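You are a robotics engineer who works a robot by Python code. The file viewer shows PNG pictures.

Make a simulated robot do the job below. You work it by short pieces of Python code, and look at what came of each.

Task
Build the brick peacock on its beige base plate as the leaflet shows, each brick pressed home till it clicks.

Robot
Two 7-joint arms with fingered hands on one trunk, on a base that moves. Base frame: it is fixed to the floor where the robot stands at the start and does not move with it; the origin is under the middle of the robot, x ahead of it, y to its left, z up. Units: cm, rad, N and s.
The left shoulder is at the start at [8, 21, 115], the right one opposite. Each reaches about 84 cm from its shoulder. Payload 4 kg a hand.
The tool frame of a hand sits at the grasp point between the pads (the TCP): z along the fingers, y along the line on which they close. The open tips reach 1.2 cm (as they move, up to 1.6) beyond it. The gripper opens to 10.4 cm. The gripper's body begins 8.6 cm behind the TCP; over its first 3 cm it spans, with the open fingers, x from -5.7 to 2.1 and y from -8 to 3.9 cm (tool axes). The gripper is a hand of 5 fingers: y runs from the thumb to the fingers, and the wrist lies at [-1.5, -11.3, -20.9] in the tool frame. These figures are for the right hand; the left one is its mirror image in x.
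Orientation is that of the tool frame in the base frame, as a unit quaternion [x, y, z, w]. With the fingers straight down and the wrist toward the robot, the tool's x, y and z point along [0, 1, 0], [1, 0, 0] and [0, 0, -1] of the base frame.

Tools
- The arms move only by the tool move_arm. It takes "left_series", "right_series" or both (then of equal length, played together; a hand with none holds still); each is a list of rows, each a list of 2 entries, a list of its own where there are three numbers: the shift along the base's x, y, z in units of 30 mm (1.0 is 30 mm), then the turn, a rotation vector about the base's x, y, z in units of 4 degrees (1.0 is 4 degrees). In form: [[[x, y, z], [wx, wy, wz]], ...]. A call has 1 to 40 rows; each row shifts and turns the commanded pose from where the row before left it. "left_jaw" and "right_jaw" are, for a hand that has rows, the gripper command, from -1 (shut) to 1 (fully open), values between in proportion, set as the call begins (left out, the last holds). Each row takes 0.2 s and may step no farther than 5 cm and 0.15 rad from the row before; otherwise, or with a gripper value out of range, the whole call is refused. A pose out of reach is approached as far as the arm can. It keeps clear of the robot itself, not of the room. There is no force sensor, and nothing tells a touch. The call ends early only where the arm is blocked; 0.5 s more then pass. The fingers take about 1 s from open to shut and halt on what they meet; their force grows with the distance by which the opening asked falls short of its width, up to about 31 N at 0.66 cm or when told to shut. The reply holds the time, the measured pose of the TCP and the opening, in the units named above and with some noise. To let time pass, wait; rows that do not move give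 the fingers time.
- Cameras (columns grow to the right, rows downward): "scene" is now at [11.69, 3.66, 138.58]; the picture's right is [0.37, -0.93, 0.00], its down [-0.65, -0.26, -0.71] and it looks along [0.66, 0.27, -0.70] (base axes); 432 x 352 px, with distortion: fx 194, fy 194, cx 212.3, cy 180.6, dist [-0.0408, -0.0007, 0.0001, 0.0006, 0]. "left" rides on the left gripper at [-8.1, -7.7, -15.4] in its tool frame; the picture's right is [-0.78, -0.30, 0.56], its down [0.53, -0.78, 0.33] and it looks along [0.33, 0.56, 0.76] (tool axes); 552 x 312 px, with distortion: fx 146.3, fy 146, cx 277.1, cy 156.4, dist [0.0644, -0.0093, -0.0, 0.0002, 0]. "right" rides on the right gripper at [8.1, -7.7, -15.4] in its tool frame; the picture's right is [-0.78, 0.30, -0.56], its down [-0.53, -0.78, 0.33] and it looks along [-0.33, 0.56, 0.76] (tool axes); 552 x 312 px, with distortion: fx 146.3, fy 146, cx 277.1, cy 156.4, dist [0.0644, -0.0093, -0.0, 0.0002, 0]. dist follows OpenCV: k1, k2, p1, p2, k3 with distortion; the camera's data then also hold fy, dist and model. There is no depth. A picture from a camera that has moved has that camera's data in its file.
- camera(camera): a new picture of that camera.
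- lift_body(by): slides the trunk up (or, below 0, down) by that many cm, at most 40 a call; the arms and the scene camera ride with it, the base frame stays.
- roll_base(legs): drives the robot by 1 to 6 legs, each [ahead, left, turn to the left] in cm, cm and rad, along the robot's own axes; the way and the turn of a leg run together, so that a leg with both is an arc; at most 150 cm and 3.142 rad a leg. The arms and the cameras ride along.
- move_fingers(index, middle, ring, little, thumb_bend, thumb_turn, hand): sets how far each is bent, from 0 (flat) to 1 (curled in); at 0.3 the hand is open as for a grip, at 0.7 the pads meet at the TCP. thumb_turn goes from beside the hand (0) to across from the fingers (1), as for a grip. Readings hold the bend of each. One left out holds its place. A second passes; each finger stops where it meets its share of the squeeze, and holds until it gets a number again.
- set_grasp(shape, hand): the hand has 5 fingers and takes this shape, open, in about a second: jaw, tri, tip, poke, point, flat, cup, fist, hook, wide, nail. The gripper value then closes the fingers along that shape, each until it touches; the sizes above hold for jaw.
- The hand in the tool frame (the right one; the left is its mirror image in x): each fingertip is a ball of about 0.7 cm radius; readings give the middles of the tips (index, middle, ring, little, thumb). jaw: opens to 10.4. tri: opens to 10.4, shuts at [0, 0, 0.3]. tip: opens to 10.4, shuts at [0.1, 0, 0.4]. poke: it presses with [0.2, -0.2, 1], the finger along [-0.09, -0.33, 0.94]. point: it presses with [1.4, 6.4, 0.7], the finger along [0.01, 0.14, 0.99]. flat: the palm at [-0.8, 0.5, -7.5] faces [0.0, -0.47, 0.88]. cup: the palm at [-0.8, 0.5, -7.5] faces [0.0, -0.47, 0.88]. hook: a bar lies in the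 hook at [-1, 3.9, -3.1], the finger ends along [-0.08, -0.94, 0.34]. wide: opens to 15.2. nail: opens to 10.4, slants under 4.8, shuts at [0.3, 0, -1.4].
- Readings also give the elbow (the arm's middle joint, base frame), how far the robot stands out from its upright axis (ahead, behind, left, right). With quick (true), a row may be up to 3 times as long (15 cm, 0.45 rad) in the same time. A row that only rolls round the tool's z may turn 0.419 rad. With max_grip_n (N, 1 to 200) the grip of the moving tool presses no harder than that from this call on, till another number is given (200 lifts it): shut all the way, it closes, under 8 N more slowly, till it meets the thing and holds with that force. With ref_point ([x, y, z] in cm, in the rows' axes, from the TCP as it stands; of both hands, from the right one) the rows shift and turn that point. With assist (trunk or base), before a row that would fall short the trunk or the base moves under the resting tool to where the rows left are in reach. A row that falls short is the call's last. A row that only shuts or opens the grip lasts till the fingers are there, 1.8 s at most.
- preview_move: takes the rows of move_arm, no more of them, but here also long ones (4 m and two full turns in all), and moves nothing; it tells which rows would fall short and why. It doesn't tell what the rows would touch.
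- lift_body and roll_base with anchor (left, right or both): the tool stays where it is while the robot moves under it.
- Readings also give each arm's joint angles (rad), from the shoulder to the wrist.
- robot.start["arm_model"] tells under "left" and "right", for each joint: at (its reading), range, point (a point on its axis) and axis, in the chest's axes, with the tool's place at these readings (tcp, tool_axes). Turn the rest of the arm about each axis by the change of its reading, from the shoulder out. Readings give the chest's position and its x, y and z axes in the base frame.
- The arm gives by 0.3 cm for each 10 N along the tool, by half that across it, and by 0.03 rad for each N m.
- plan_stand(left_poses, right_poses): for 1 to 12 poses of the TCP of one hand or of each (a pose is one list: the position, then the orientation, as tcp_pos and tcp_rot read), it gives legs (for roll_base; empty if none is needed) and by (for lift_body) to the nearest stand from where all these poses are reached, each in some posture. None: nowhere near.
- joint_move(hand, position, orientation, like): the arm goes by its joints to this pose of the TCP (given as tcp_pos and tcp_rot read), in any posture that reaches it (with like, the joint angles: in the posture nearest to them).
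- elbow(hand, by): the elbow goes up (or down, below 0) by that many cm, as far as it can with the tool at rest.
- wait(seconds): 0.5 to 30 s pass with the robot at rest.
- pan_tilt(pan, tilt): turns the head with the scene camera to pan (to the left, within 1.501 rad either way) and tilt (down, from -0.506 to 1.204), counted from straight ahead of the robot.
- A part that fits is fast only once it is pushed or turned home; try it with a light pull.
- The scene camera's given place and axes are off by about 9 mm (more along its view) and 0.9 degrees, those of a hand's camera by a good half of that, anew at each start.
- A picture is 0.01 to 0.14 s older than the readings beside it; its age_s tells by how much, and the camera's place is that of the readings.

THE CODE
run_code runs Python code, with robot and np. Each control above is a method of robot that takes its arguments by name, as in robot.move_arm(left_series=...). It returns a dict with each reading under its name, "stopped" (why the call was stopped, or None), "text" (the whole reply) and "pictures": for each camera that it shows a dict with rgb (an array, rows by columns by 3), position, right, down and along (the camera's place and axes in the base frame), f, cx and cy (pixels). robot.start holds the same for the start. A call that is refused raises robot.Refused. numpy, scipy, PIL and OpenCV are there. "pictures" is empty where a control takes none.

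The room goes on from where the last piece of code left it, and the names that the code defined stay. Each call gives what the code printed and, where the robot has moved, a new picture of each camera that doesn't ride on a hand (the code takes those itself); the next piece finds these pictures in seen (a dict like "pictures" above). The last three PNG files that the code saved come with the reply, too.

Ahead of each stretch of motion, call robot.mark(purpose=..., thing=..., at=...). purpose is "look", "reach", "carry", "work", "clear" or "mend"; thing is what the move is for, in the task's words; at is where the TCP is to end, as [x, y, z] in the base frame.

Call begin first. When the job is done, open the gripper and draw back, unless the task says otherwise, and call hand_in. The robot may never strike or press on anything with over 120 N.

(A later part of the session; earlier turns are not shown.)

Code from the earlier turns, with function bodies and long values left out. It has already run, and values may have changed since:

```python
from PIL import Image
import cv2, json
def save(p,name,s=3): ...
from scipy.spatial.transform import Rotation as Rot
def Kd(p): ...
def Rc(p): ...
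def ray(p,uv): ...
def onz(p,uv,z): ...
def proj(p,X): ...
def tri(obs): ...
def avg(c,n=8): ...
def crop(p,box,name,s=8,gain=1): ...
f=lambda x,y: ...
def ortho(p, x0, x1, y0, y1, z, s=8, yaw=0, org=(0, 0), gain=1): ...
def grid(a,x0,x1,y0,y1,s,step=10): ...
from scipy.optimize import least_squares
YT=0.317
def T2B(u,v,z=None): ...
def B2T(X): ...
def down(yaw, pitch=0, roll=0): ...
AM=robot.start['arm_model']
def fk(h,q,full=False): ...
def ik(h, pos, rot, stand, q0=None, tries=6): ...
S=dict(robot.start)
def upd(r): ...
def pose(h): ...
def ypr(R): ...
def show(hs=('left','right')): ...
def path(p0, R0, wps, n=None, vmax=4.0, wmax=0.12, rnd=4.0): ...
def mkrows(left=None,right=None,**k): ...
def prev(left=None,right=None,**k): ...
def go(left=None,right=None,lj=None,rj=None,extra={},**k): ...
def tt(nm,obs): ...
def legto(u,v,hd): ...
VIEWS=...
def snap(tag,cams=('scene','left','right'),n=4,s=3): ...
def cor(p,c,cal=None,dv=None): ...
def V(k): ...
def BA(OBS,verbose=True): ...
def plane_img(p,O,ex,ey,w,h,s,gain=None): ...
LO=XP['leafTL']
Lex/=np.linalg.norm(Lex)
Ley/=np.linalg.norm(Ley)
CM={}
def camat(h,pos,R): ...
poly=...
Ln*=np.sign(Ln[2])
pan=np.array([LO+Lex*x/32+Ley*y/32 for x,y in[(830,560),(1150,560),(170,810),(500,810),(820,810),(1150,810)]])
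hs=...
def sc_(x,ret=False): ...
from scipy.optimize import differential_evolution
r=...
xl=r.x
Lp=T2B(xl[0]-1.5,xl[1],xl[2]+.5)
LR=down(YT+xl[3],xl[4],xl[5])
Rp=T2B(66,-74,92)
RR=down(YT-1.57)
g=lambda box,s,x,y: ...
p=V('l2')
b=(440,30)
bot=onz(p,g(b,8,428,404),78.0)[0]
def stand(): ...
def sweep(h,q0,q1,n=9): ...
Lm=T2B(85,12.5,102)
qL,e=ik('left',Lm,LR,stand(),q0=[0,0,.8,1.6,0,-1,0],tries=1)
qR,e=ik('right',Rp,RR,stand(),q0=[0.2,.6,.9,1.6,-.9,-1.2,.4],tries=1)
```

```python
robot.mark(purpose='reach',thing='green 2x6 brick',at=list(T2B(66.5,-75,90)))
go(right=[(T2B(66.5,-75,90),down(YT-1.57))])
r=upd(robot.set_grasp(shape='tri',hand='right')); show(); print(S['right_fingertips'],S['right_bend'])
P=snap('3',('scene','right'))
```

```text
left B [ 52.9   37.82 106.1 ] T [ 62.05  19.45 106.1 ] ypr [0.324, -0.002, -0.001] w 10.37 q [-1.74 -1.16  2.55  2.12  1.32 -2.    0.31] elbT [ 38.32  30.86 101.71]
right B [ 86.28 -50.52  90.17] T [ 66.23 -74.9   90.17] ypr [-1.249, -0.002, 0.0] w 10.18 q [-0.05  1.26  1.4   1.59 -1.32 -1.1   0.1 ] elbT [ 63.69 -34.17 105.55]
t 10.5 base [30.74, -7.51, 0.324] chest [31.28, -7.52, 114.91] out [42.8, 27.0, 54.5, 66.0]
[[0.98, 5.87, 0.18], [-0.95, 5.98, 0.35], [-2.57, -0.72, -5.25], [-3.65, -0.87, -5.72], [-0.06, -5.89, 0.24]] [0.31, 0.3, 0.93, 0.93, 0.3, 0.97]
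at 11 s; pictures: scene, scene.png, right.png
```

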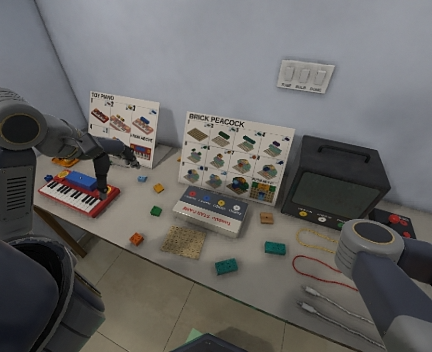

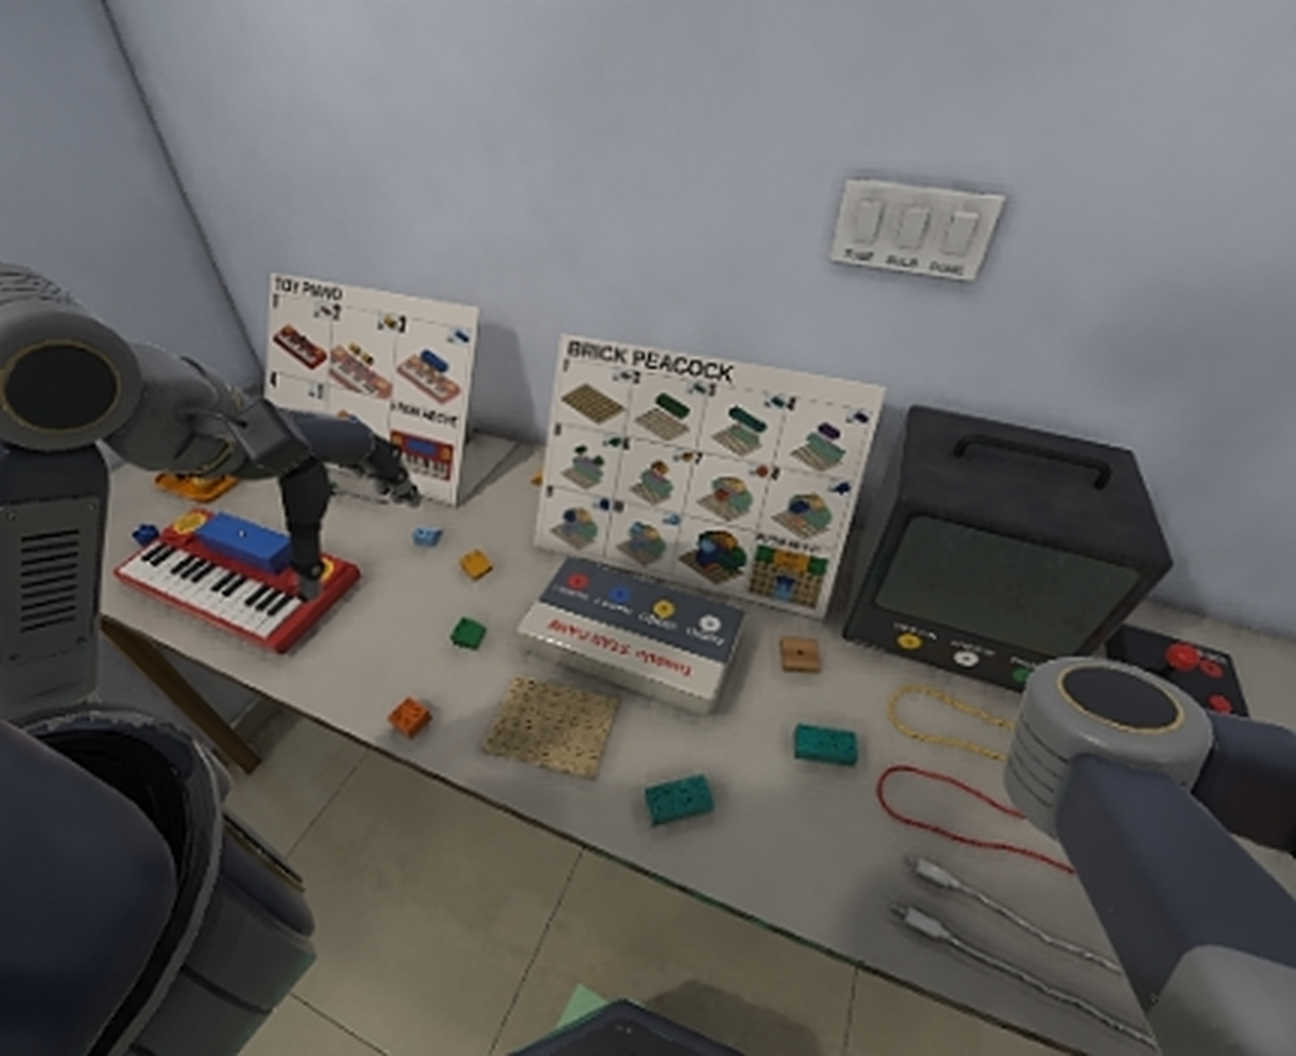

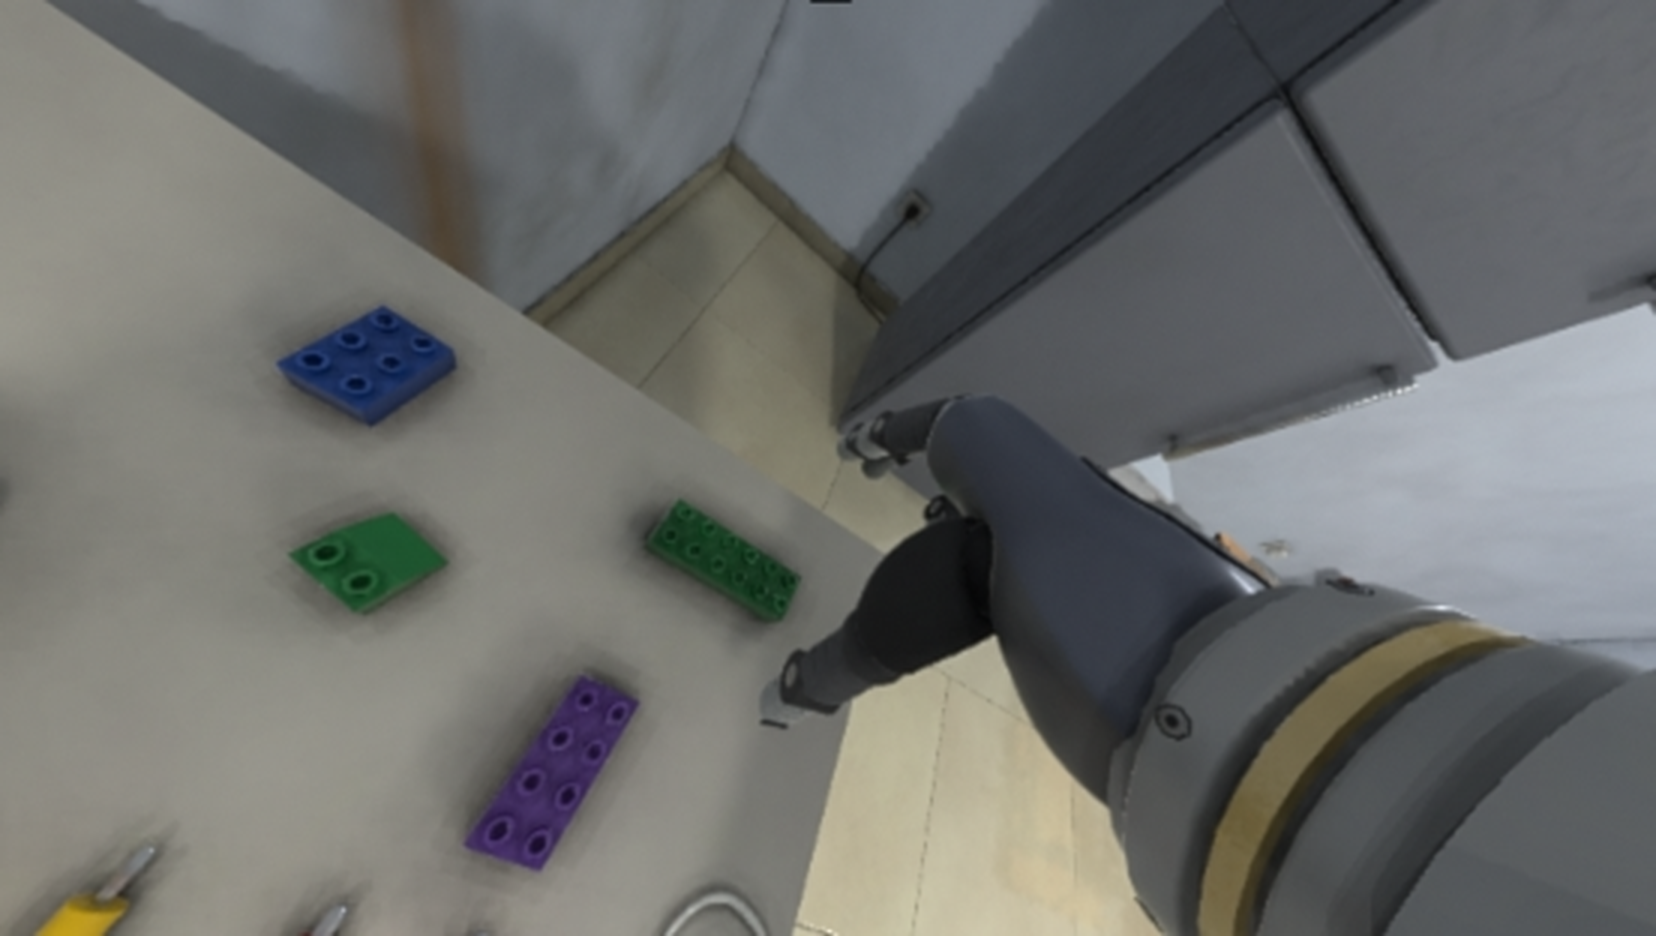

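```python
Lm=T2B(80,13,101.5)
qL,e=ik('left',Lm,LR,stand(),q0=[0.7,.6,-.4,1.9,.6,-1.2,-.5],tries=1); print(qL,e)
robot.mark(purpose='look',thing='leaflet',at=list(Lp))
try:
    r=upd(robot.joint_move(hand='left',position=Lm.tolist(),orientation=LR.as_quat().tolist(),like=qL.tolist())); show()
    prev(left=[(Lp,LR)])
    P=snap('4',('scene','left'))
except robot.Refused as e: print('refused',e)
```

```text
[ 0.97  0.57 -0.61  2.04  0.72 -1.25 -0.56] 0.00025901650141965947
refused it found no way there; nothing moved
at 11 s; pictures: scene
```

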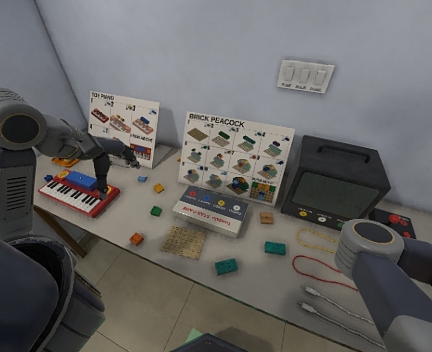

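```python
def ikfix(h,pos,rot,j,val,q0):
    st=stand(); Rz=Rot.from_euler('z',st[2]).as_matrix(); p=Rz.T@(np.array(pos)-[st[0],st[1],st[3]]); Rt=Rz.T@rot.as_matrix(); rg=np.array(AM[h]['range'])
    def res(q):
        a,b=fk(h,q); return np.r_[a-p,20*Rot.from_matrix(b@Rt.T).as_rotvec(),3*(q[j]-val)]
    r=least_squares(res,np.clip(q0,rg[:,0]+.01,rg[:,1]-.01),bounds=(rg[:,0],rg[:,1]),max_nfev=80); return r.x,np.linalg.norm(r.fun)
def minz(h,q0,q1): return min(fk(h,np.array(q0)*(1-t)+np.array(q1)*t)[0][2] for t in np.linspace(0,1,15))+S['chest position'][2]
for P_,R_ in[(Lm,LR),(Lp,LR)]:
    q=qL.copy()
    for v in np.arange(-.5,2.6,.4):
        q,e=ikfix('left',P_,R_,2,v,q); print(q,round(e,2),round(minz('left',S['left_joint angles'],q),1))
for wp in [(T2B(62,18,92),down(YT-.3,.3,.2)),(T2B(66,14,94),down(YT-.56,.49,.46)),(T2B(70,13,99),down(YT-.56,.49,.46))]:
    prev(left=[wp,(Lp,LR)])
```

```text
[ 0.88  0.54 -0.5   2.04  0.7  -1.29 -0.61] 0.0 80.6
[ 0.54  0.49 -0.1   2.04  0.62 -1.4  -0.75] 0.0 80.3
[ 0.2   0.5   0.3   2.04  0.54 -1.48 -0.89] 0.0 80.8
[-0.13  0.6   0.7   2.04  0.43 -1.58 -1.06] 0.0 81.3
[-0.41  0.84  1.1   2.04  0.23 -1.67 -1.34] 0.0 81.4
[-0.56  1.33  1.5   2.04 -0.16 -1.69 -1.86] 0.0 79.9
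[-0.49  1.95  1.9   2.04 -0.56 -1.47 -2.44] 0.0 76.8
[-0.36  2.16  2.11  2.04 -0.67 -1.33 -2.65] 0.58 74.8
[ 0.62  0.77 -0.5   1.57  0.61 -1.02 -0.57] 0.0 76.9
[ 0.35  0.71 -0.1   1.57  0.5  -1.13 -0.76] 0.0 75.7
[ 0.06  0.73  0.3   1.57  0.39 -1.21 -0.94] 0.0 75.2
[-0.2   0.84  0.7   1.57  0.24 -1.27 -1.16] 0.0 75.0
[-0.41  1.05  1.1   1.57  0.04 -1.31 -1.44] 0.0 74.5
[-0.51  1.4   1.5   1.57 -0.22 -1.28 -1.81] 0.0 72.9
[-0.46  1.78  1.9   1.57 -0.48 -1.14 -2.2 ] 0.0 69.9
[-0.28  2.07  2.3   1.57 -0.65 -0.96 -2.52] 0.0 66.0
left hand would fall short: row 12, 13, 14 (row 12: joint 1, 2 at its end (1 is at the shoulder); short by 3.2 cm and 0.035 rad; another posture of the arm reaches the last pose; with assist the robot looks for a place from which the rows are in reach)
left fingertips at the last pose, as now bent (base frame): [[89.8, 38.1, 102.7], [90.0, 39.7, 103.4], [89.9, 41.1, 104.4], [88.6, 41.9, 106.3], [79.8, 41.2, 97.5]]
left hand would fall short: row 13, 14, 15 (row 13: joint 1, 2 at its end (1 is at the shoulder); short by 2.2 cm and 0.0 rad; another posture of the arm reaches the last pose; with assist the robot looks for a place from which the rows are in reach)
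left fingertips at the last pose, as now bent (base frame): [[89.8, 38.2, 102.8], [89.9, 39.7, 103.4], [89.8, 41.2, 104.4], [88.6, 42.0, 106.4], [79.7, 41.2, 97.5]]
left hand would fall short: row 12, 13, 14 (row 12: joint 1, 2 at its end (1 is at the shoulder); short by 2.5 cm and 0.0 rad; another posture of the arm reaches the last pose; with assist the robot looks for a place from which the rows are in reach)
left fingertips at the last pose, as now bent (base frame): [[89.8, 38.2, 102.7], [89.9, 39.7, 103.4], [89.9, 41.1, 104.4], [88.6, 42.0, 106.3], [79.8, 41.2, 97.5]]
at 11 s; pictures: scene
```

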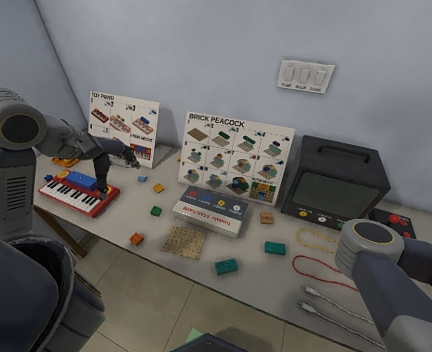

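```python
out=[]
for u in(58,62,66,70):
  for z in(90,94,98,102):
    for k in(0.5,1):
      R_=down(YT-.56*k,.49*k,.46*k)
      q=np.array([0,0.1,.3,2.2,.5,-1.4,-.5])
      for v in(-.8,-.2,.5):
        q,e=ikfix('left',T2B(u,14,z),R_,0,v,q)
        if e<.05: out.append((round(minz('left',S['left_joint angles'],q)-z,1),u,z,k,q.copy()))
out.sort(key=lambda x:-x[0])
for o in out[:30]: print(o)
```

```text
(np.float64(-0.1), 66, 90, 1, array([-0.8 , -0.94,  1.06,  2.27,  1.04, -0.45, -0.7 ]))
(np.float64(-0.4), 62, 90, 0.5, array([-0.8 , -0.64,  1.29,  2.42,  0.79, -1.17, -0.35]))
(np.float64(-0.8), 66, 94, 1, array([-0.8 , -0.81,  1.26,  2.34,  1.09, -0.71, -0.7 ]))
(np.float64(-1.1), 58, 90, 1, array([-0.2 , -0.97,  0.89,  2.37,  1.6 , -0.68, -1.43]))
(np.float64(-1.1), 70, 90, 1, array([-0.8 , -0.51,  1.22,  2.19,  0.97, -0.81, -0.88]))
(np.float64(-2.2), 58, 94, 0.5, array([-0.8 , -0.14,  1.75,  2.55,  0.87, -1.78, -0.7 ]))
(np.float64(-2.4), 58, 94, 1, array([-0.2 , -0.88,  1.08,  2.45,  1.55, -0.85, -1.23]))
(np.float64(-2.6), 62, 90, 1, array([-0.2 , -0.65,  0.9 ,  2.33,  1.29, -0.88, -1.23]))
(np.float64(-2.9), 58, 90, 0.5, array([-0.2 , -0.44,  1.01,  2.49,  0.89, -1.38, -0.72]))
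(np.float64(-3.3), 58, 102, 1, array([-0.8 , -0.41,  2.07,  2.55,  1.5 , -1.55, -0.79]))
(np.float64(-3.6), 58, 98, 1, array([-0.8 ,  0.09,  2.17,  2.52,  1.27, -1.89, -1.15]))
(np.float64(-4.1), 66, 90, 0.5, array([-0.8 ,  0.27,  1.54,  2.32,  0.4 , -1.68, -0.99]))
(np.float64(-4.3), 66, 90, 1, array([-0.2 , -0.38,  0.88,  2.27,  1.08, -1.03, -1.17]))
(np.float64(-4.5), 62, 98, 1, array([-0.8 , -0.01,  1.88,  2.47,  1.11, -1.66, -1.06]))
(np.float64(-4.6), 62, 94, 1, array([-0.2 , -0.46,  1.06,  2.41,  1.23, -1.15, -1.1 ]))
(np.float64(-4.9), 62, 90, 0.5, array([-0.2 , -0.16,  0.92,  2.42,  0.68, -1.52, -0.75]))
(np.float64(-5.5), 58, 90, 1, array([ 0.5 , -0.5 ,  0.62,  2.37,  1.37, -1.31, -1.49]))
(np.float64(-6.0), 70, 90, 1, array([-0.2 , -0.16,  0.84,  2.19,  0.93, -1.12, -1.15]))
(np.float64(-6.3), 58, 94, 0.5, array([-0.2 ,  0.08,  1.21,  2.55,  0.77, -1.93, -0.84]))
(np.float64(-6.7), 58, 90, 0.5, array([ 0.5 , -0.23,  0.45,  2.49,  0.8 , -1.6 , -0.92]))
(np.float64(-6.8), 66, 90, 0.5, array([-0.2 ,  0.04,  0.84,  2.32,  0.51, -1.57, -0.77]))
(np.float64(-6.8), 66, 94, 1, array([-0.2 , -0.18,  1.  ,  2.34,  1.01, -1.3 , -1.09]))
(np.float64(-7.0), 62, 90, 1, array([ 0.5 , -0.36,  0.46,  2.33,  1.18, -1.28, -1.39]))
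(np.float64(-7.5), 58, 94, 1, array([ 0.5 , -0.35,  0.72,  2.45,  1.35, -1.49, -1.32]))
(np.float64(-8.2), 62, 94, 0.5, array([-0.2 ,  0.21,  1.03,  2.46,  0.55, -1.9 , -0.85]))
(np.float64(-8.3), 62, 90, 0.5, array([ 0.5 , -0.09,  0.27,  2.42,  0.64, -1.59, -0.83]))
(np.float64(-8.3), 62, 98, 1, array([-0.2 ,  0.01,  1.28,  2.47,  1.11, -1.67, -1.07]))
(np.float64(-8.5), 66, 90, 1, array([ 0.5 , -0.23,  0.32,  2.27,  1.02, -1.25, -1.3 ]))
(np.float64(-8.6), 70, 90, 0.5, array([-0.2 ,  0.18,  0.77,  2.21,  0.39, -1.57, -0.79]))
(np.float64(-8.8), 70, 94, 1, array([-0.2 ,  0.02,  0.93,  2.26,  0.85, -1.36, -1.1 ]))
at 11 s; pictures: none, as the robot has not moved
```

```python
Lm=T2B(63,14,94)
qL,e=ikfix('left',Lm,LR,0,-.25,np.array([-0.2,-0.46,1.06,2.41,1.23,-1.15,-1.1])); print(qL,e,minz('left',S['left_joint angles'],qL))
robot.mark(purpose='look',thing='leaflet',at=list(Lp))
try:
    r=upd(robot.joint_move(hand='left',position=Lm.tolist(),orientation=LR.as_quat().tolist(),like=qL.tolist())); show()
    r=prev(left=[(Lp,LR)])
    P=snap('4',('scene','left'))
except robot.Refused as e: print('refused',e)
```

```text
[-0.25 -0.42  1.08  2.39  1.19 -1.16 -1.09] 2.5810704310166657e-12 89.30717426403444
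left B [55.65 32.91 93.93] T [63.14 13.92 93.93] ypr [-0.245, 0.494, 0.458] w 10.37 q [-0.57 -0.9   1.16  2.4   1.3  -0.67 -0.91] elbT [13.46 15.46 96.88]
right B [ 86.28 -50.56  90.13] T [ 66.22 -74.94  90.13] ypr [-1.249, -0.004, 0.001] w 10.18 q [-0.05  1.27  1.41  1.59 -1.33 -1.09  0.1 ] elbT [ 63.46 -33.97 105.9 ]
t 13.4 base [30.74, -7.51, 0.324] chest [31.21, -7.48, 115.04] out [42.6, 27.0, 39.6, 66.0]
every row is in reach
left fingertips at the last pose, as now bent (base frame): [[89.7, 38.3, 102.8], [89.9, 39.8, 103.5], [89.8, 41.3, 104.5], [88.5, 42.1, 106.4], [79.7, 41.3, 97.6]]
at 13 s; pictures: scene, scene.png, left.png
```

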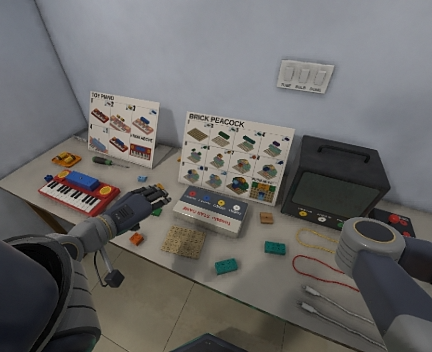

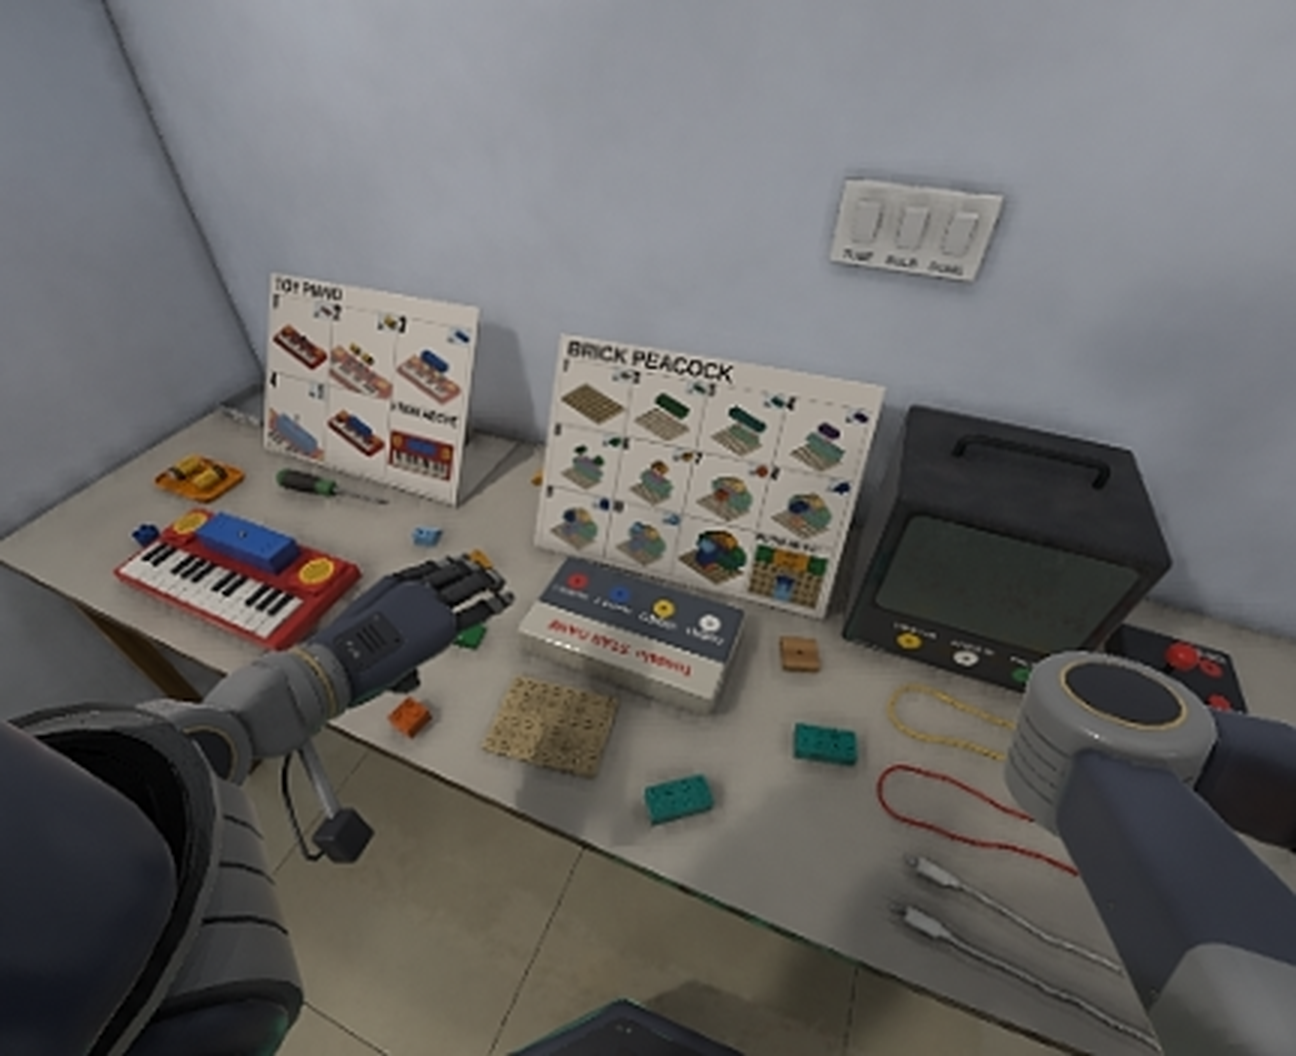

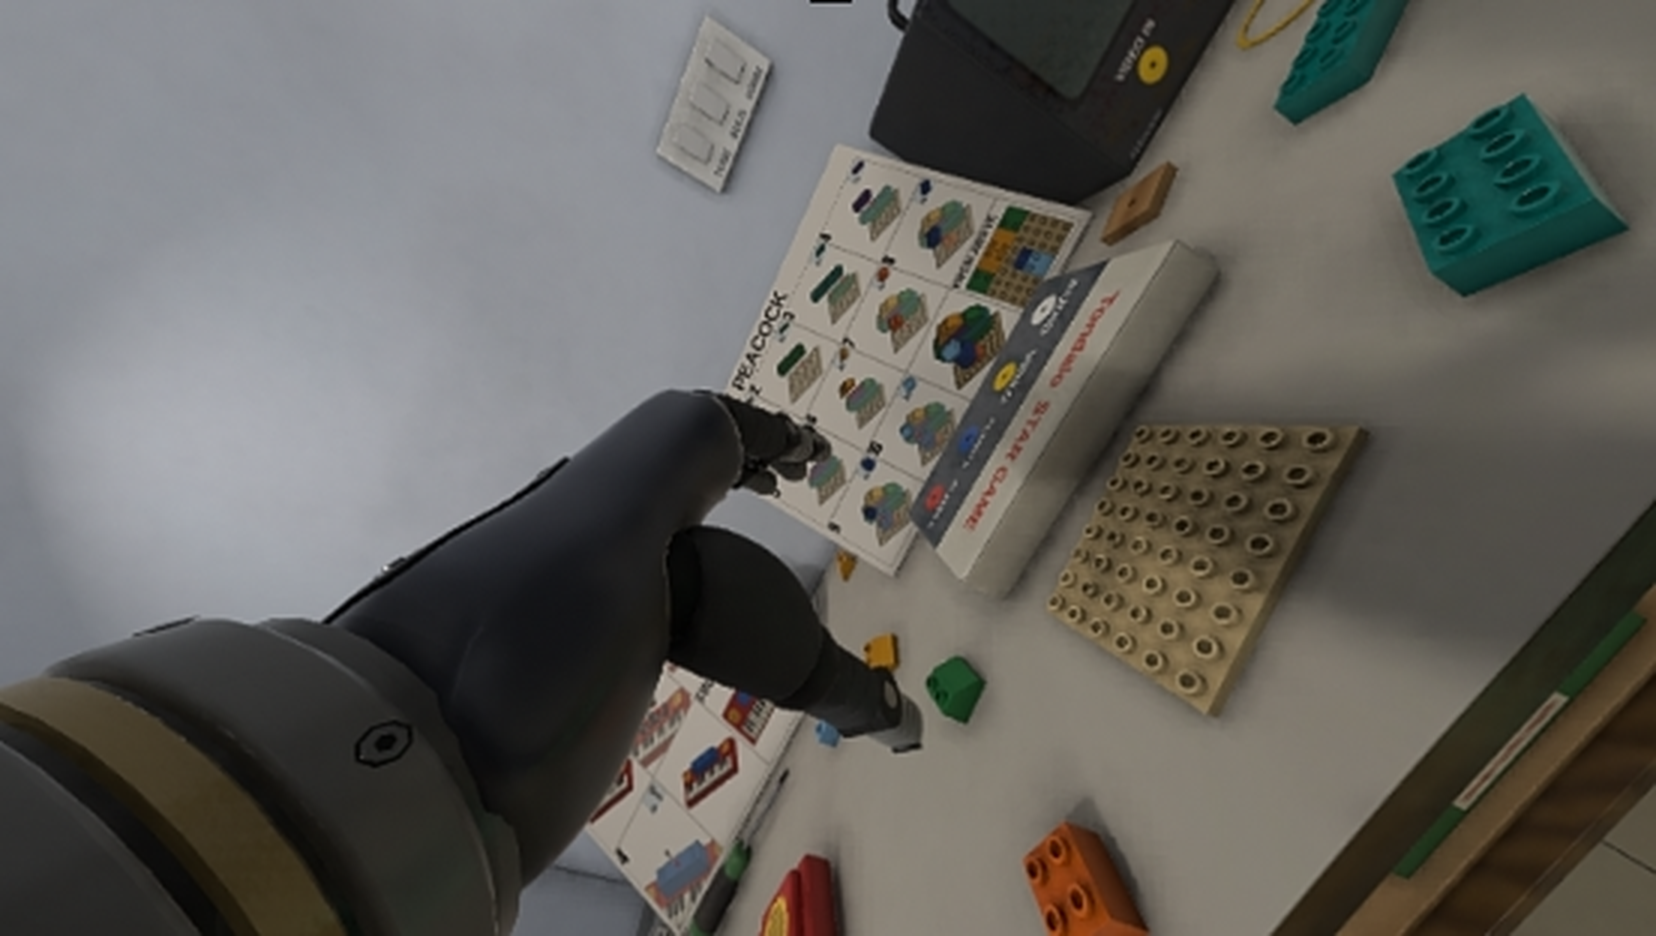

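```python
go(left=[(Lp,LR)]); show(('left',))
P=snap('5',('left',),n=6)
a=plane_img(V('l5'),LO,Lex,Ley,42,30,50); Image.fromarray(a[550:,:1100]).save('a.png'); Image.fromarray(a[100:,1000:]).save('b.png')
```

```text
left B [ 84.59  39.74 100.43] T [ 92.76  11.39 100.43] ypr [-0.245, 0.494, 0.458] w 10.37 q [-0.14  0.79  0.6   1.61  0.29 -1.28 -1.09] elbT [54.42  0.6  92.78]
t 17.6 base [30.74, -7.51, 0.324] chest [31.42, -7.49, 114.89] out [72.2, 27.0, 37.1, 66.0]
at 18 s; pictures: scene, left.png, a.png, b.png
```

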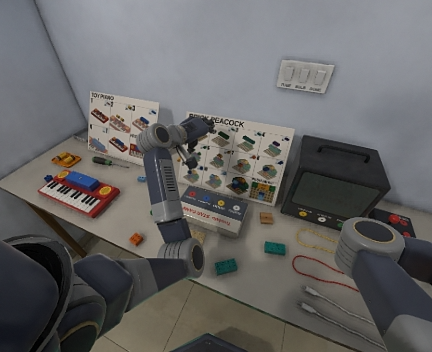

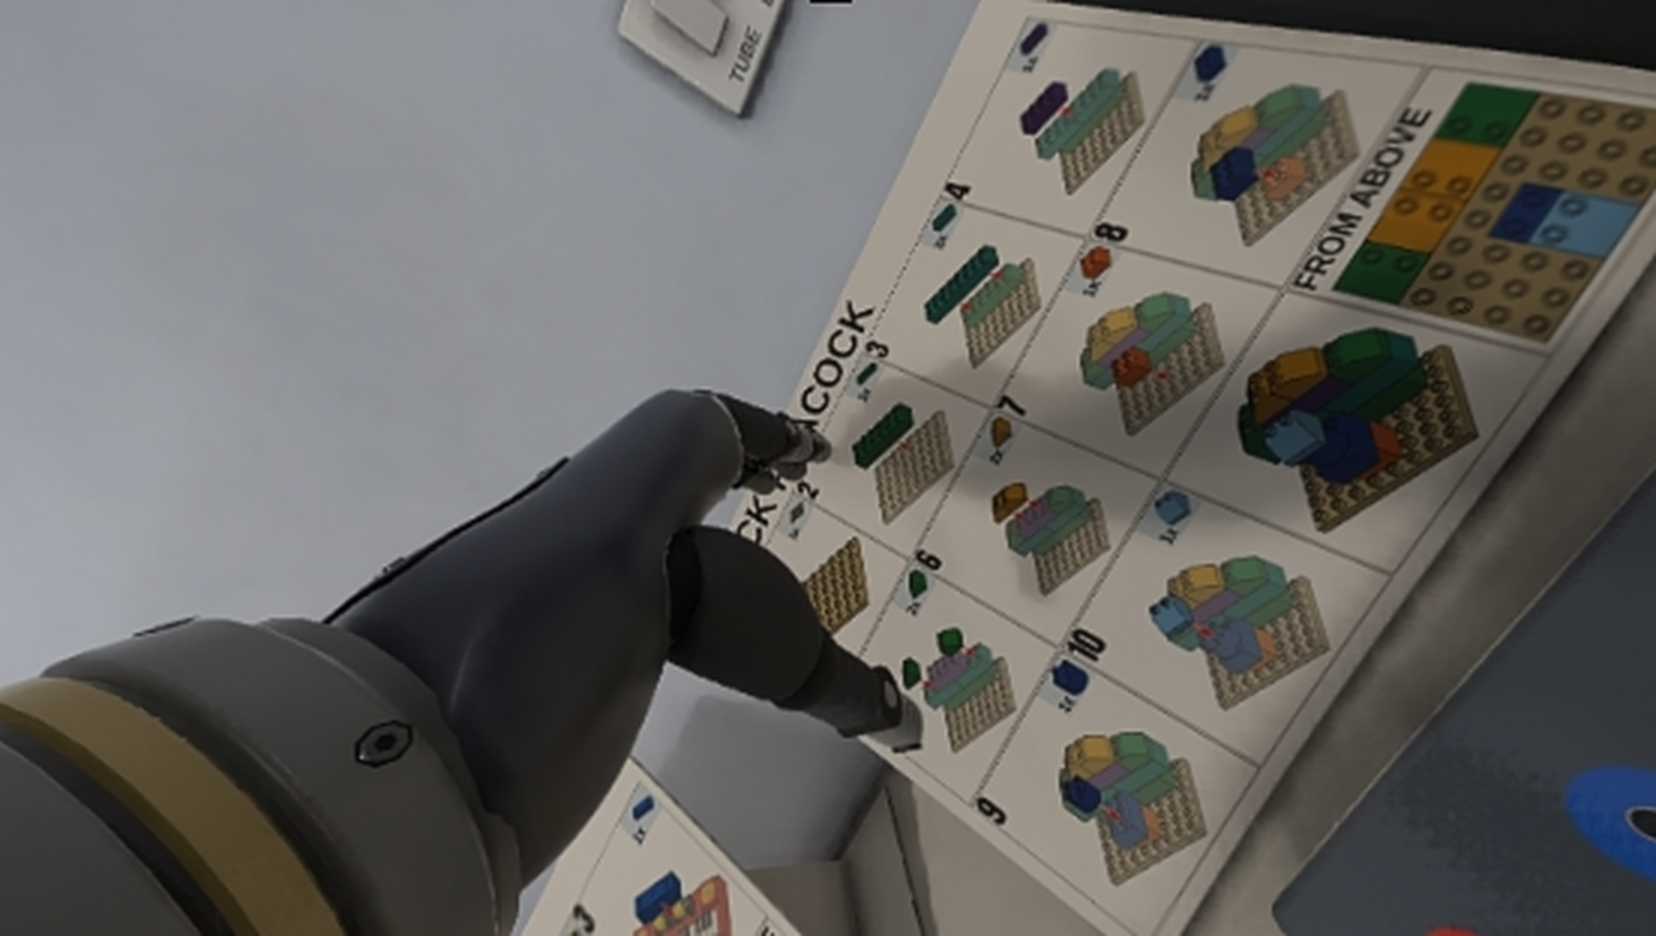

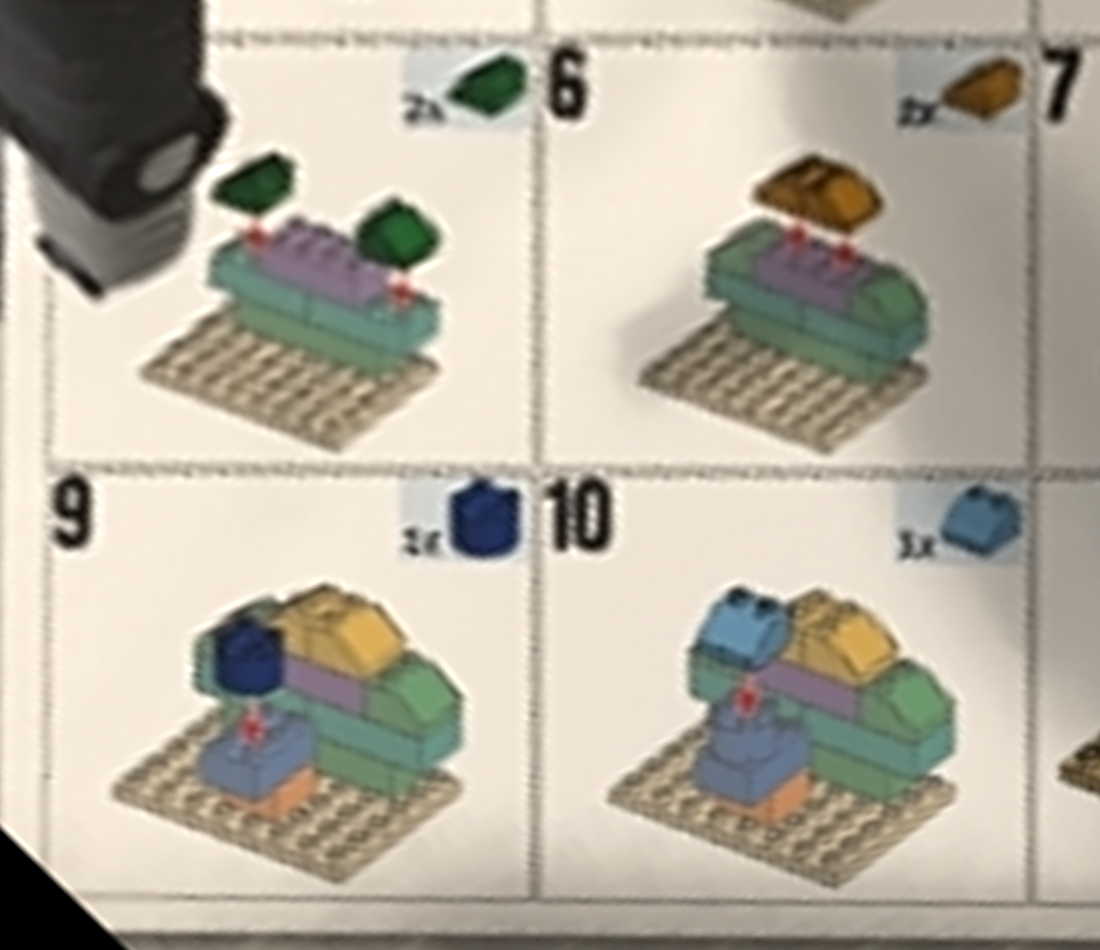

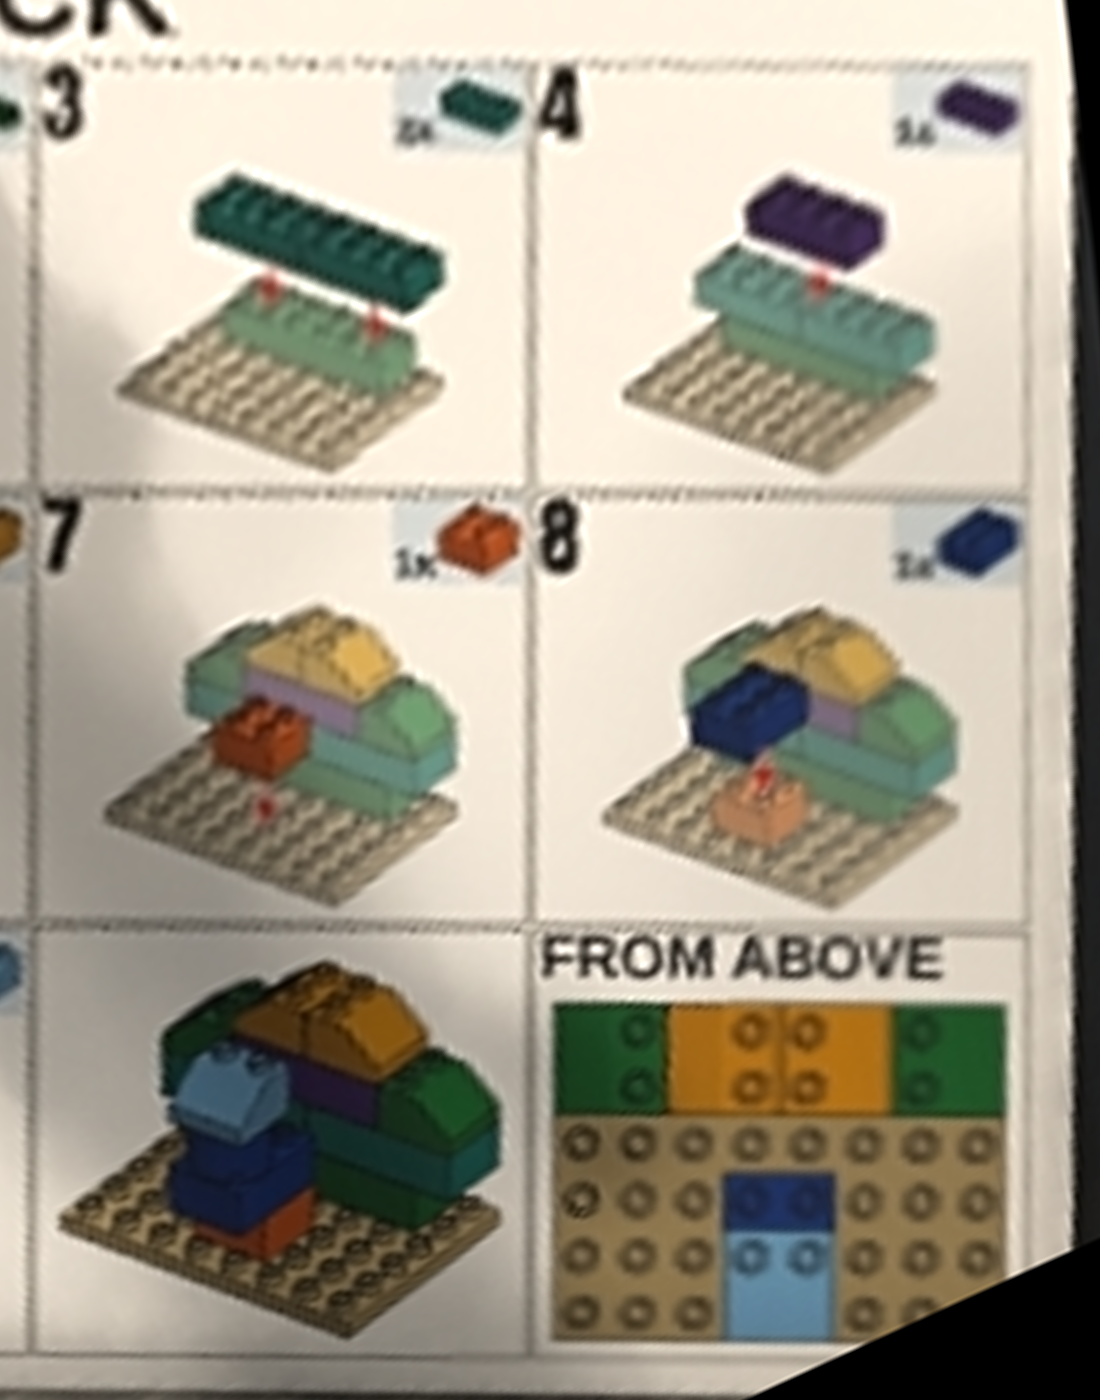

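```python
src=r'''
G=dict(pitch=1.6,H=1.92,ro=.47,ri=.29,hs=.45,hp=.6,lip=.45,dh=.45,gap=.02)
NS=16; TH=np.arange(NS+1)*2*np.pi/NS; CS=np.c_[np.cos(TH),np.sin(TH),0*TH]
def part(kind,nx,ny,pos,R,name='',skip=()):
    # local x: nx studs (depth), local y: ny studs. origin: middle of the underside. slope: studs on local +x row, falls toward -x
    return dict(kind=kind,nx=nx,ny=ny,pos=np.array(pos,float),R=R if isinstance(R,Rot) else Rot.from_euler('z',R),name=name,skip=skip)
def pheight(pt): return G['hp'] if pt['kind']=='plate' else G['H']
def studs(pt):
    P_=G['pitch']; out=[]
    for i in range(pt['nx']):
        if pt['kind']=='slope' and i==0: continue
        for j in range(pt['ny']):
            if (i,j) not in pt['skip']: out.append([(i-(pt['nx']-1)/2)*P_,(j-(pt['ny']-1)/2)*P_,pheight(pt)])
    return np.array(out).reshape(-1,3)
def faces(pt):
    a=pt['nx']*G['pitch']/2-G['gap']/2; b=pt['ny']*G['pitch']/2-G['gap']/2; H=pheight(pt); F=[]
    if pt['kind']=='round':
        C=CS*a; F.append((C[:-1]+[0,0,H],np.array([0,0,1.]),0))
        for i in range(NS):
            n=C[i]+C[i+1]; F.append((np.array([C[i],C[i+1],C[i+1]+[0,0,H],C[i]+[0,0,H]]),n/np.linalg.norm(n),1+(i//2)%5))
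        return F
    prof=[(-a,0),(a,0),(a,H),(0,H),(-a,G['lip'])] if pt['kind']=='slope' else [(-a,0),(a,0),(a,H),(-a,H)]
    cl=[1,0,5,2] if pt['kind']=='slope' else [1,0,2]
    for i in range(1,len(prof)):
        (x0,z0),(x1,z1)=prof[i],prof[(i+1)%len(prof)]; n=np.array([z1-z0,0,-(x1-x0)])
        F.append((np.array([[x0,-b,z0],[x1,-b,z1],[x1,b,z1],[x0,b,z0]]),n/np.linalg.norm(n),cl[i-1]))
    for s,c in((1,3),(-1,4)): F.append((np.array([[x,s*b,z] for x,z in prof]),np.array([0,s,0.]),c))
    return F
NC=16
def render(p,parts,box,ss=5):
    x0,y0,x1,y1=box; L=np.zeros(((y1-y0)*ss,(x1-x0)*ss),np.uint8); o=np.array(p['position']); pol=[];lab=[]
    for k,pt in enumerate(parts):
        M=pt['R'].as_matrix(); ol=M.T@(o-pt['pos']); b=1+k*NC; loc=[]
        for Vv,n,c in faces(pt):
            if (ol-Vv[0])@n>0:
                if pt['kind']!='round' and max(pt['nx'],pt['ny'])>3: Vv=np.concatenate([Vv[i]+np.arange(3)[:,None]/3*(Vv[(i+1)%len(Vv)]-Vv[i]) for i in range(len(Vv))])
                loc.append(Vv);lab.append(b+c)
        St=studs(pt)
        if len(St):
            St=St[np.argsort(-np.linalg.norm(St-ol,axis=1))]
        for s in St:
            d=ol-s; dh=np.hypot(d[0],d[1]); a0=np.arctan2(d[1],d[0]); up=np.array([0,0,G['hs']])
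            for j in range(3):
                t=a0-np.pi/2+np.pi*(j+np.arange(4)/3)/3; C=np.c_[np.cos(t),np.sin(t),0*t]*G['ro']+s
                loc.append(np.r_[C,C[::-1]+up]);lab.append(b+6+j)
            loc.append(CS[:-1]*G['ro']+s+up);lab.append(b+9)
            t=a0+np.arange(9)*np.pi/8
            for j in range(2):
                loc.append(np.c_[np.cos(t+j*np.pi),np.sin(t+j*np.pi),0*t]*G['ri']+s+up);lab.append(b+10+j)
            sh=G['dh']*dh/max(d[2]-G['hs'],1e-3)
            if sh<2*G['ri']:
                al=np.arccos(sh/2/G['ri']); t=a0+np.linspace(-al,al,7); e=np.array([np.cos(a0),np.sin(a0),0])*sh
                A=np.c_[np.cos(t),np.sin(t),0*t]*G['ri']; loc.append(np.r_[A,e-A]+s+up);lab.append(b+12)
        pol+=[x@M.T+pt['pos'] for x in loc]
    uv=proj(p,np.concatenate(pol)); uv=np.round(np.clip(((uv-[x0,y0]+.5)*ss-.5),-3e4,3e4)*16).astype(np.int32); i=0
    for q,l in zip(pol,lab):
        cv2.fillPoly(L,[uv[i:i+len(q)]],int(l),8,4); i+=len(q)
    return L
def bbox(p,parts,m=4):
    pts=[]
    for pt in parts:
        a=pt['nx']*.8;b=pt['ny']*.8
        pts.append(pt['R'].apply([[x,y,z] for x in(-a,a) for y in(-b,b) for z in(0,pheight(pt)+.4)])+pt['pos'])
    uv=proj(p,np.concatenate(pts)); H,W=p['rgb'].shape[:2]
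    return (int(max(0,uv[:,0].min()-m)),int(max(0,uv[:,1].min()-m)),int(min(W,uv[:,0].max()+m+1)),int(min(H,uv[:,1].max()+m+1)))
def gb(a,s): return cv2.GaussianBlur(a,(0,0),s,borderType=cv2.BORDER_REPLICATE)
class Fit:
    def __init__(s,p,parts,sel=None,mask=None,ss=5,psf=.5,m=5):
        s.p=p; s.ss=ss; s.psf=psf; s.sel=list(range(len(parts))) if sel is None else sel
        s.box=bbox(p,[parts[i] for i in s.sel],m); x0,y0,x1,y1=s.box; s.I=p['rgbf'][y0:y1,x0:x1].astype(np.float32); s.sz=(x1-x0,y1-y0)
        s.M=np.ones(s.I.shape[:2],np.float32) if mask is None else (~mask[y0:y1,x0:x1]).astype(np.float32); s.w=s.M.copy()
    def hp(s,a,sg):
        Mn=gb(s.M,sg)+1e-3
        if a.ndim==3: return a-gb(a*s.M[...,None],sg)/Mn[...,None]
        return a-gb(a*s.M,sg)/Mn
    def dn(s,a,psf): return gb(cv2.resize(a,s.sz,interpolation=cv2.INTER_AREA),psf)
    def colours(s,parts,bl,sg):
        L=render(s.p,parts,s.box,s.ss); s.L=L; ls=np.unique(L); psf=np.hypot(s.psf,bl); I=gb(s.I,bl) if bl>0 else s.I; s.Ib=I
        B=[s.dn((L==l).astype(np.float32),psf) for l in ls]
        near=np.isin((L.astype(int)-1)//NC,s.sel).astype(np.float32); near=cv2.dilate((s.dn(near,.3)>.2).astype(np.uint8),np.ones((5,5),np.uint8)); s.near=near*s.M
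        w=(s.w*np.maximum(near,.15)).ravel()[:,None]
        A=np.r_[np.array([s.hp(b,sg).ravel() for b in B]).T*w,.3*np.array([b.ravel() for b in B]).T*w]; y=np.r_[s.hp(I,sg).reshape(-1,3)*w,.3*I.reshape(-1,3)*w]
        pr=np.array([(I*b[...,None]*s.w[...,None]).sum((0,1))/((b*s.w).sum()+1e-6) for b in B]); lam=.02
        c=np.linalg.solve(A.T@A+lam*np.eye(len(ls)),A.T@y+lam*pr); s.lut=np.zeros((256,3),np.float32); s.lut[:]=np.median(c,0); s.lut[ls]=c
    def model(s,parts,bl): return s.dn(cv2.LUT(cv2.merge([render(s.p,parts,s.box,s.ss)]*3),s.lut.reshape(256,1,3)),np.hypot(s.psf,bl))
    def reweight(s,r):
        e=np.linalg.norm(r,axis=2); sc=1.5*np.median(e[s.near>0])+1.; s.sc=sc; s.w=(s.M/np.sqrt(1+(gb(e,.7)/(1.5*sc))**2)).astype(np.float32)
def solve(fits,build,x0,steps,prior=None,sched=(1.5,1.5,1,.6,.3,0,0,0),setp=None):
    x=np.array(x0,float); steps=np.array(steps,float)
    for bl in sched:
        sg=2.5+2*bl; H=np.zeros((len(x),len(x))); g=np.zeros(len(x))
        for k,F in enumerate(fits):
            F.colours(build(x,k),bl,sg); r=F.hp(F.Ib-F.model(build(x,k),bl),sg); F.reweight(r); w=(F.w*F.near)[...,None]/F.sc/2.5; J=[]
            for i in range(len(x)):
                d=np.zeros(len(x)); d[i]=steps[i]*(1+bl)
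                J.append((F.hp(F.model(build(x+d,k),bl)-F.model(build(x-d,k),bl),sg)*w).ravel()/(2*d[i]))
            J=np.array(J).T; H+=J.T@J; g+=J.T@(r*w).ravel()
        if prior is not None:
            H=H+np.diag(1/np.array(prior)**2); g=g-(x-x0)/np.array(prior)**2
        dx=np.linalg.solve(H+1e-6*np.eye(len(x)),g)*1.2; dx/=max(1,np.abs(dx/steps).max()/(6*(1+bl))); x=x+dx
    for k,F in enumerate(fits): F.parts=build(x,k)
    return x,np.sqrt(np.diag(np.linalg.inv(H+1e-6*np.eye(len(x)))))
def overlay(p,parts,box=None,s=10,mask=None,gain=None):
    box=box or bbox(p,parts,6); x0,y0,x1,y1=box; a=p['rgbf'][y0:y1,x0:x1]; gain=gain or min(2.5,235/np.percentile(a,97))
    a=np.clip(cv2.resize(a*gain,None,fx=s,fy=s,interpolation=cv2.INTER_CUBIC),0,255).astype(np.uint8); L=render(p,parts,box,s).astype(int); c=(L-1)%NC; L=np.where((L>0)&(c>=6)&(c<=8),L-c+6,L); L=np.where((L>0)&(c>=10),L-c+10,L)
    e=np.zeros(L.shape,bool); e[1:]|=L[1:]!=L[:-1]; e[:,1:]|=L[:,1:]!=L[:,:-1]; b=a.copy(); b[e]=(b[e]*.35+np.array([255,255,0])*.65).astype(np.uint8)
    if mask is not None:
        m=cv2.resize(mask[y0:y1,x0:x1].astype(np.uint8),None,fx=s,fy=s,interpolation=cv2.INTER_NEAREST)>0; b[m]=(b[m]*.7+np.array([70,0,0])).astype(np.uint8)
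    return a,b
def tile(ims,name,W=1600):
    rows=[];cur=[];w=0
    for i in ims:
        if cur and w+i.shape[1]>W: rows.append(cur);cur=[];w=0
        cur.append(i);w+=i.shape[1]
    rows.append(cur); Wm=max(sum(i.shape[1] for i in r) for r in rows); out=[]
    for r in rows:
        h=max(i.shape[0] for i in r); a=np.concatenate([np.pad(i,((0,h-i.shape[0]),(0,0),(0,0))) for i in r],1); out.append(np.pad(a,((0,0),(0,Wm-a.shape[1]),(0,0))))
    Image.fromarray(np.concatenate(out,0)).save(name)
def moved(pt,x):
    x=np.r_[x,np.zeros(6-len(x))]; q=dict(pt); q['pos']=pt['pos']+[x[0],x[1],x[3]]; q['R']=Rot.from_rotvec([x[4],x[5],x[2]])*pt['R']; return q
def fitpart(ps,pt,dof=3,masks=None,prior=None,**k):
    fits=[Fit(p,[pt],mask=None if masks is None else masks[i]) for i,p in enumerate(ps)]
    x,sd=solve(fits,lambda x,k:[moved(pt,x)],np.zeros(dof),[.04,.04,.015,.05,.02,.02][:dof],prior=prior,**k); return moved(pt,x),sd
def pstr(pt):
    e=pt['R'].as_euler('ZYX'); return '%s T %s yawT %.3f tilt %.3f %.3f'%(pt['name'],B2T(pt['pos']),(e[0]-YT+np.pi)%(2*np.pi)-np.pi,e[1],e[2])
def init2(p,kind,nx,ny,a,b,ia,ib,z0,name=''):
    # two stud tops (3x picture px) and their indices in studs()
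    pt=part(kind,nx,ny,[0,0,z0],0,name); St=studs(pt); W=onz(p,[f(*a),f(*b)],z0+pheight(pt)+G['hs']); d=W[1]-W[0]; e=St[ib]-St[ia]
    pt['R']=Rot.from_euler('z',np.arctan2(d[1],d[0])-np.arctan2(e[1],e[0])); pt['pos'][:2]=(W.mean(0)-pt['R'].apply((St[ia]+St[ib])/2))[:2]; return pt
'''
exec(src); open('vis.py','w').write(src)
import time
ZT=78.0
B={}
p=V('r3')
B['pur']=init2(p,'brick',2,4,(498,831),(587,698),3,0,ZT,'pur'); B['pur']=init2(p,'brick',2,4,(498,831),(587,698),7,4,ZT,'pur')
B['g26']=init2(p,'brick',2,6,(670,536),(780,603),5,0,ZT,'g26')
B['blue']=init2(p,'brick',2,3,(312,360),(385,320),5,3,ZT,'blue')
B['gsR']=init2(p,'slope',2,2,(326,552),(360,582),0,1,ZT,'gsR')
B['plate']=init2(V('l4'),'plate',6,8,(1317,438),(1188,682),0,7,ZT,'plate')
ims=[]
for n,k in[('pur','r3'),('g26','r3'),('blue','r3'),('gsR','r3'),('plate','l4')]:
    t=time.time(); q,sd=fitpart([V(k)],B[n],4); print(pstr(B[n]),'->',pstr(q),sd*10,time.time()-t); B[n]=q; ims+=[overlay(V(k),[q],s=8)[1]]
tile(ims,'a.png')
```

```text
pur T [ 69.86 -64.52  78.  ] yawT -0.064 tilt 0.000 0.000 -> pur T [ 69.84 -64.5   77.73] yawT -0.059 tilt 0.000 0.000 [0.09 0.05 0.03 0.3 ] 0.411740779876709
g26 T [ 67.17 -75.88  78.  ] yawT -1.622 tilt 0.000 0.000 -> g26 T [ 67.09 -75.99  77.72] yawT -1.626 tilt 0.000 0.000 [0.14 0.2  0.04 0.37] 0.42574429512023926
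blue T [ 86.49 -76.41  78.  ] yawT -0.061 tilt 0.000 0.000 -> blue T [ 86.56 -76.46  77.93] yawT -0.054 tilt 0.000 0.000 [0.24 0.09 0.04 0.41] 0.28737640380859375
gsR T [ 80.82 -69.06  78.  ] yawT 1.239 tilt 0.000 0.000 -> gsR T [ 80.83 -69.08  77.88] yawT 1.244 tilt 0.000 0.000 [0.15 0.07 0.06 0.49] 0.19488310813903809
plate T [65.5   7.21 78.  ] yawT 0.129 tilt 0.000 0.000 -> plate T [65.83  7.17 77.63] yawT 0.126 tilt 0.000 0.000 [0.07 0.03 0.01 0.09] 1.445033311843872
at 18 s; pictures: a.png
```

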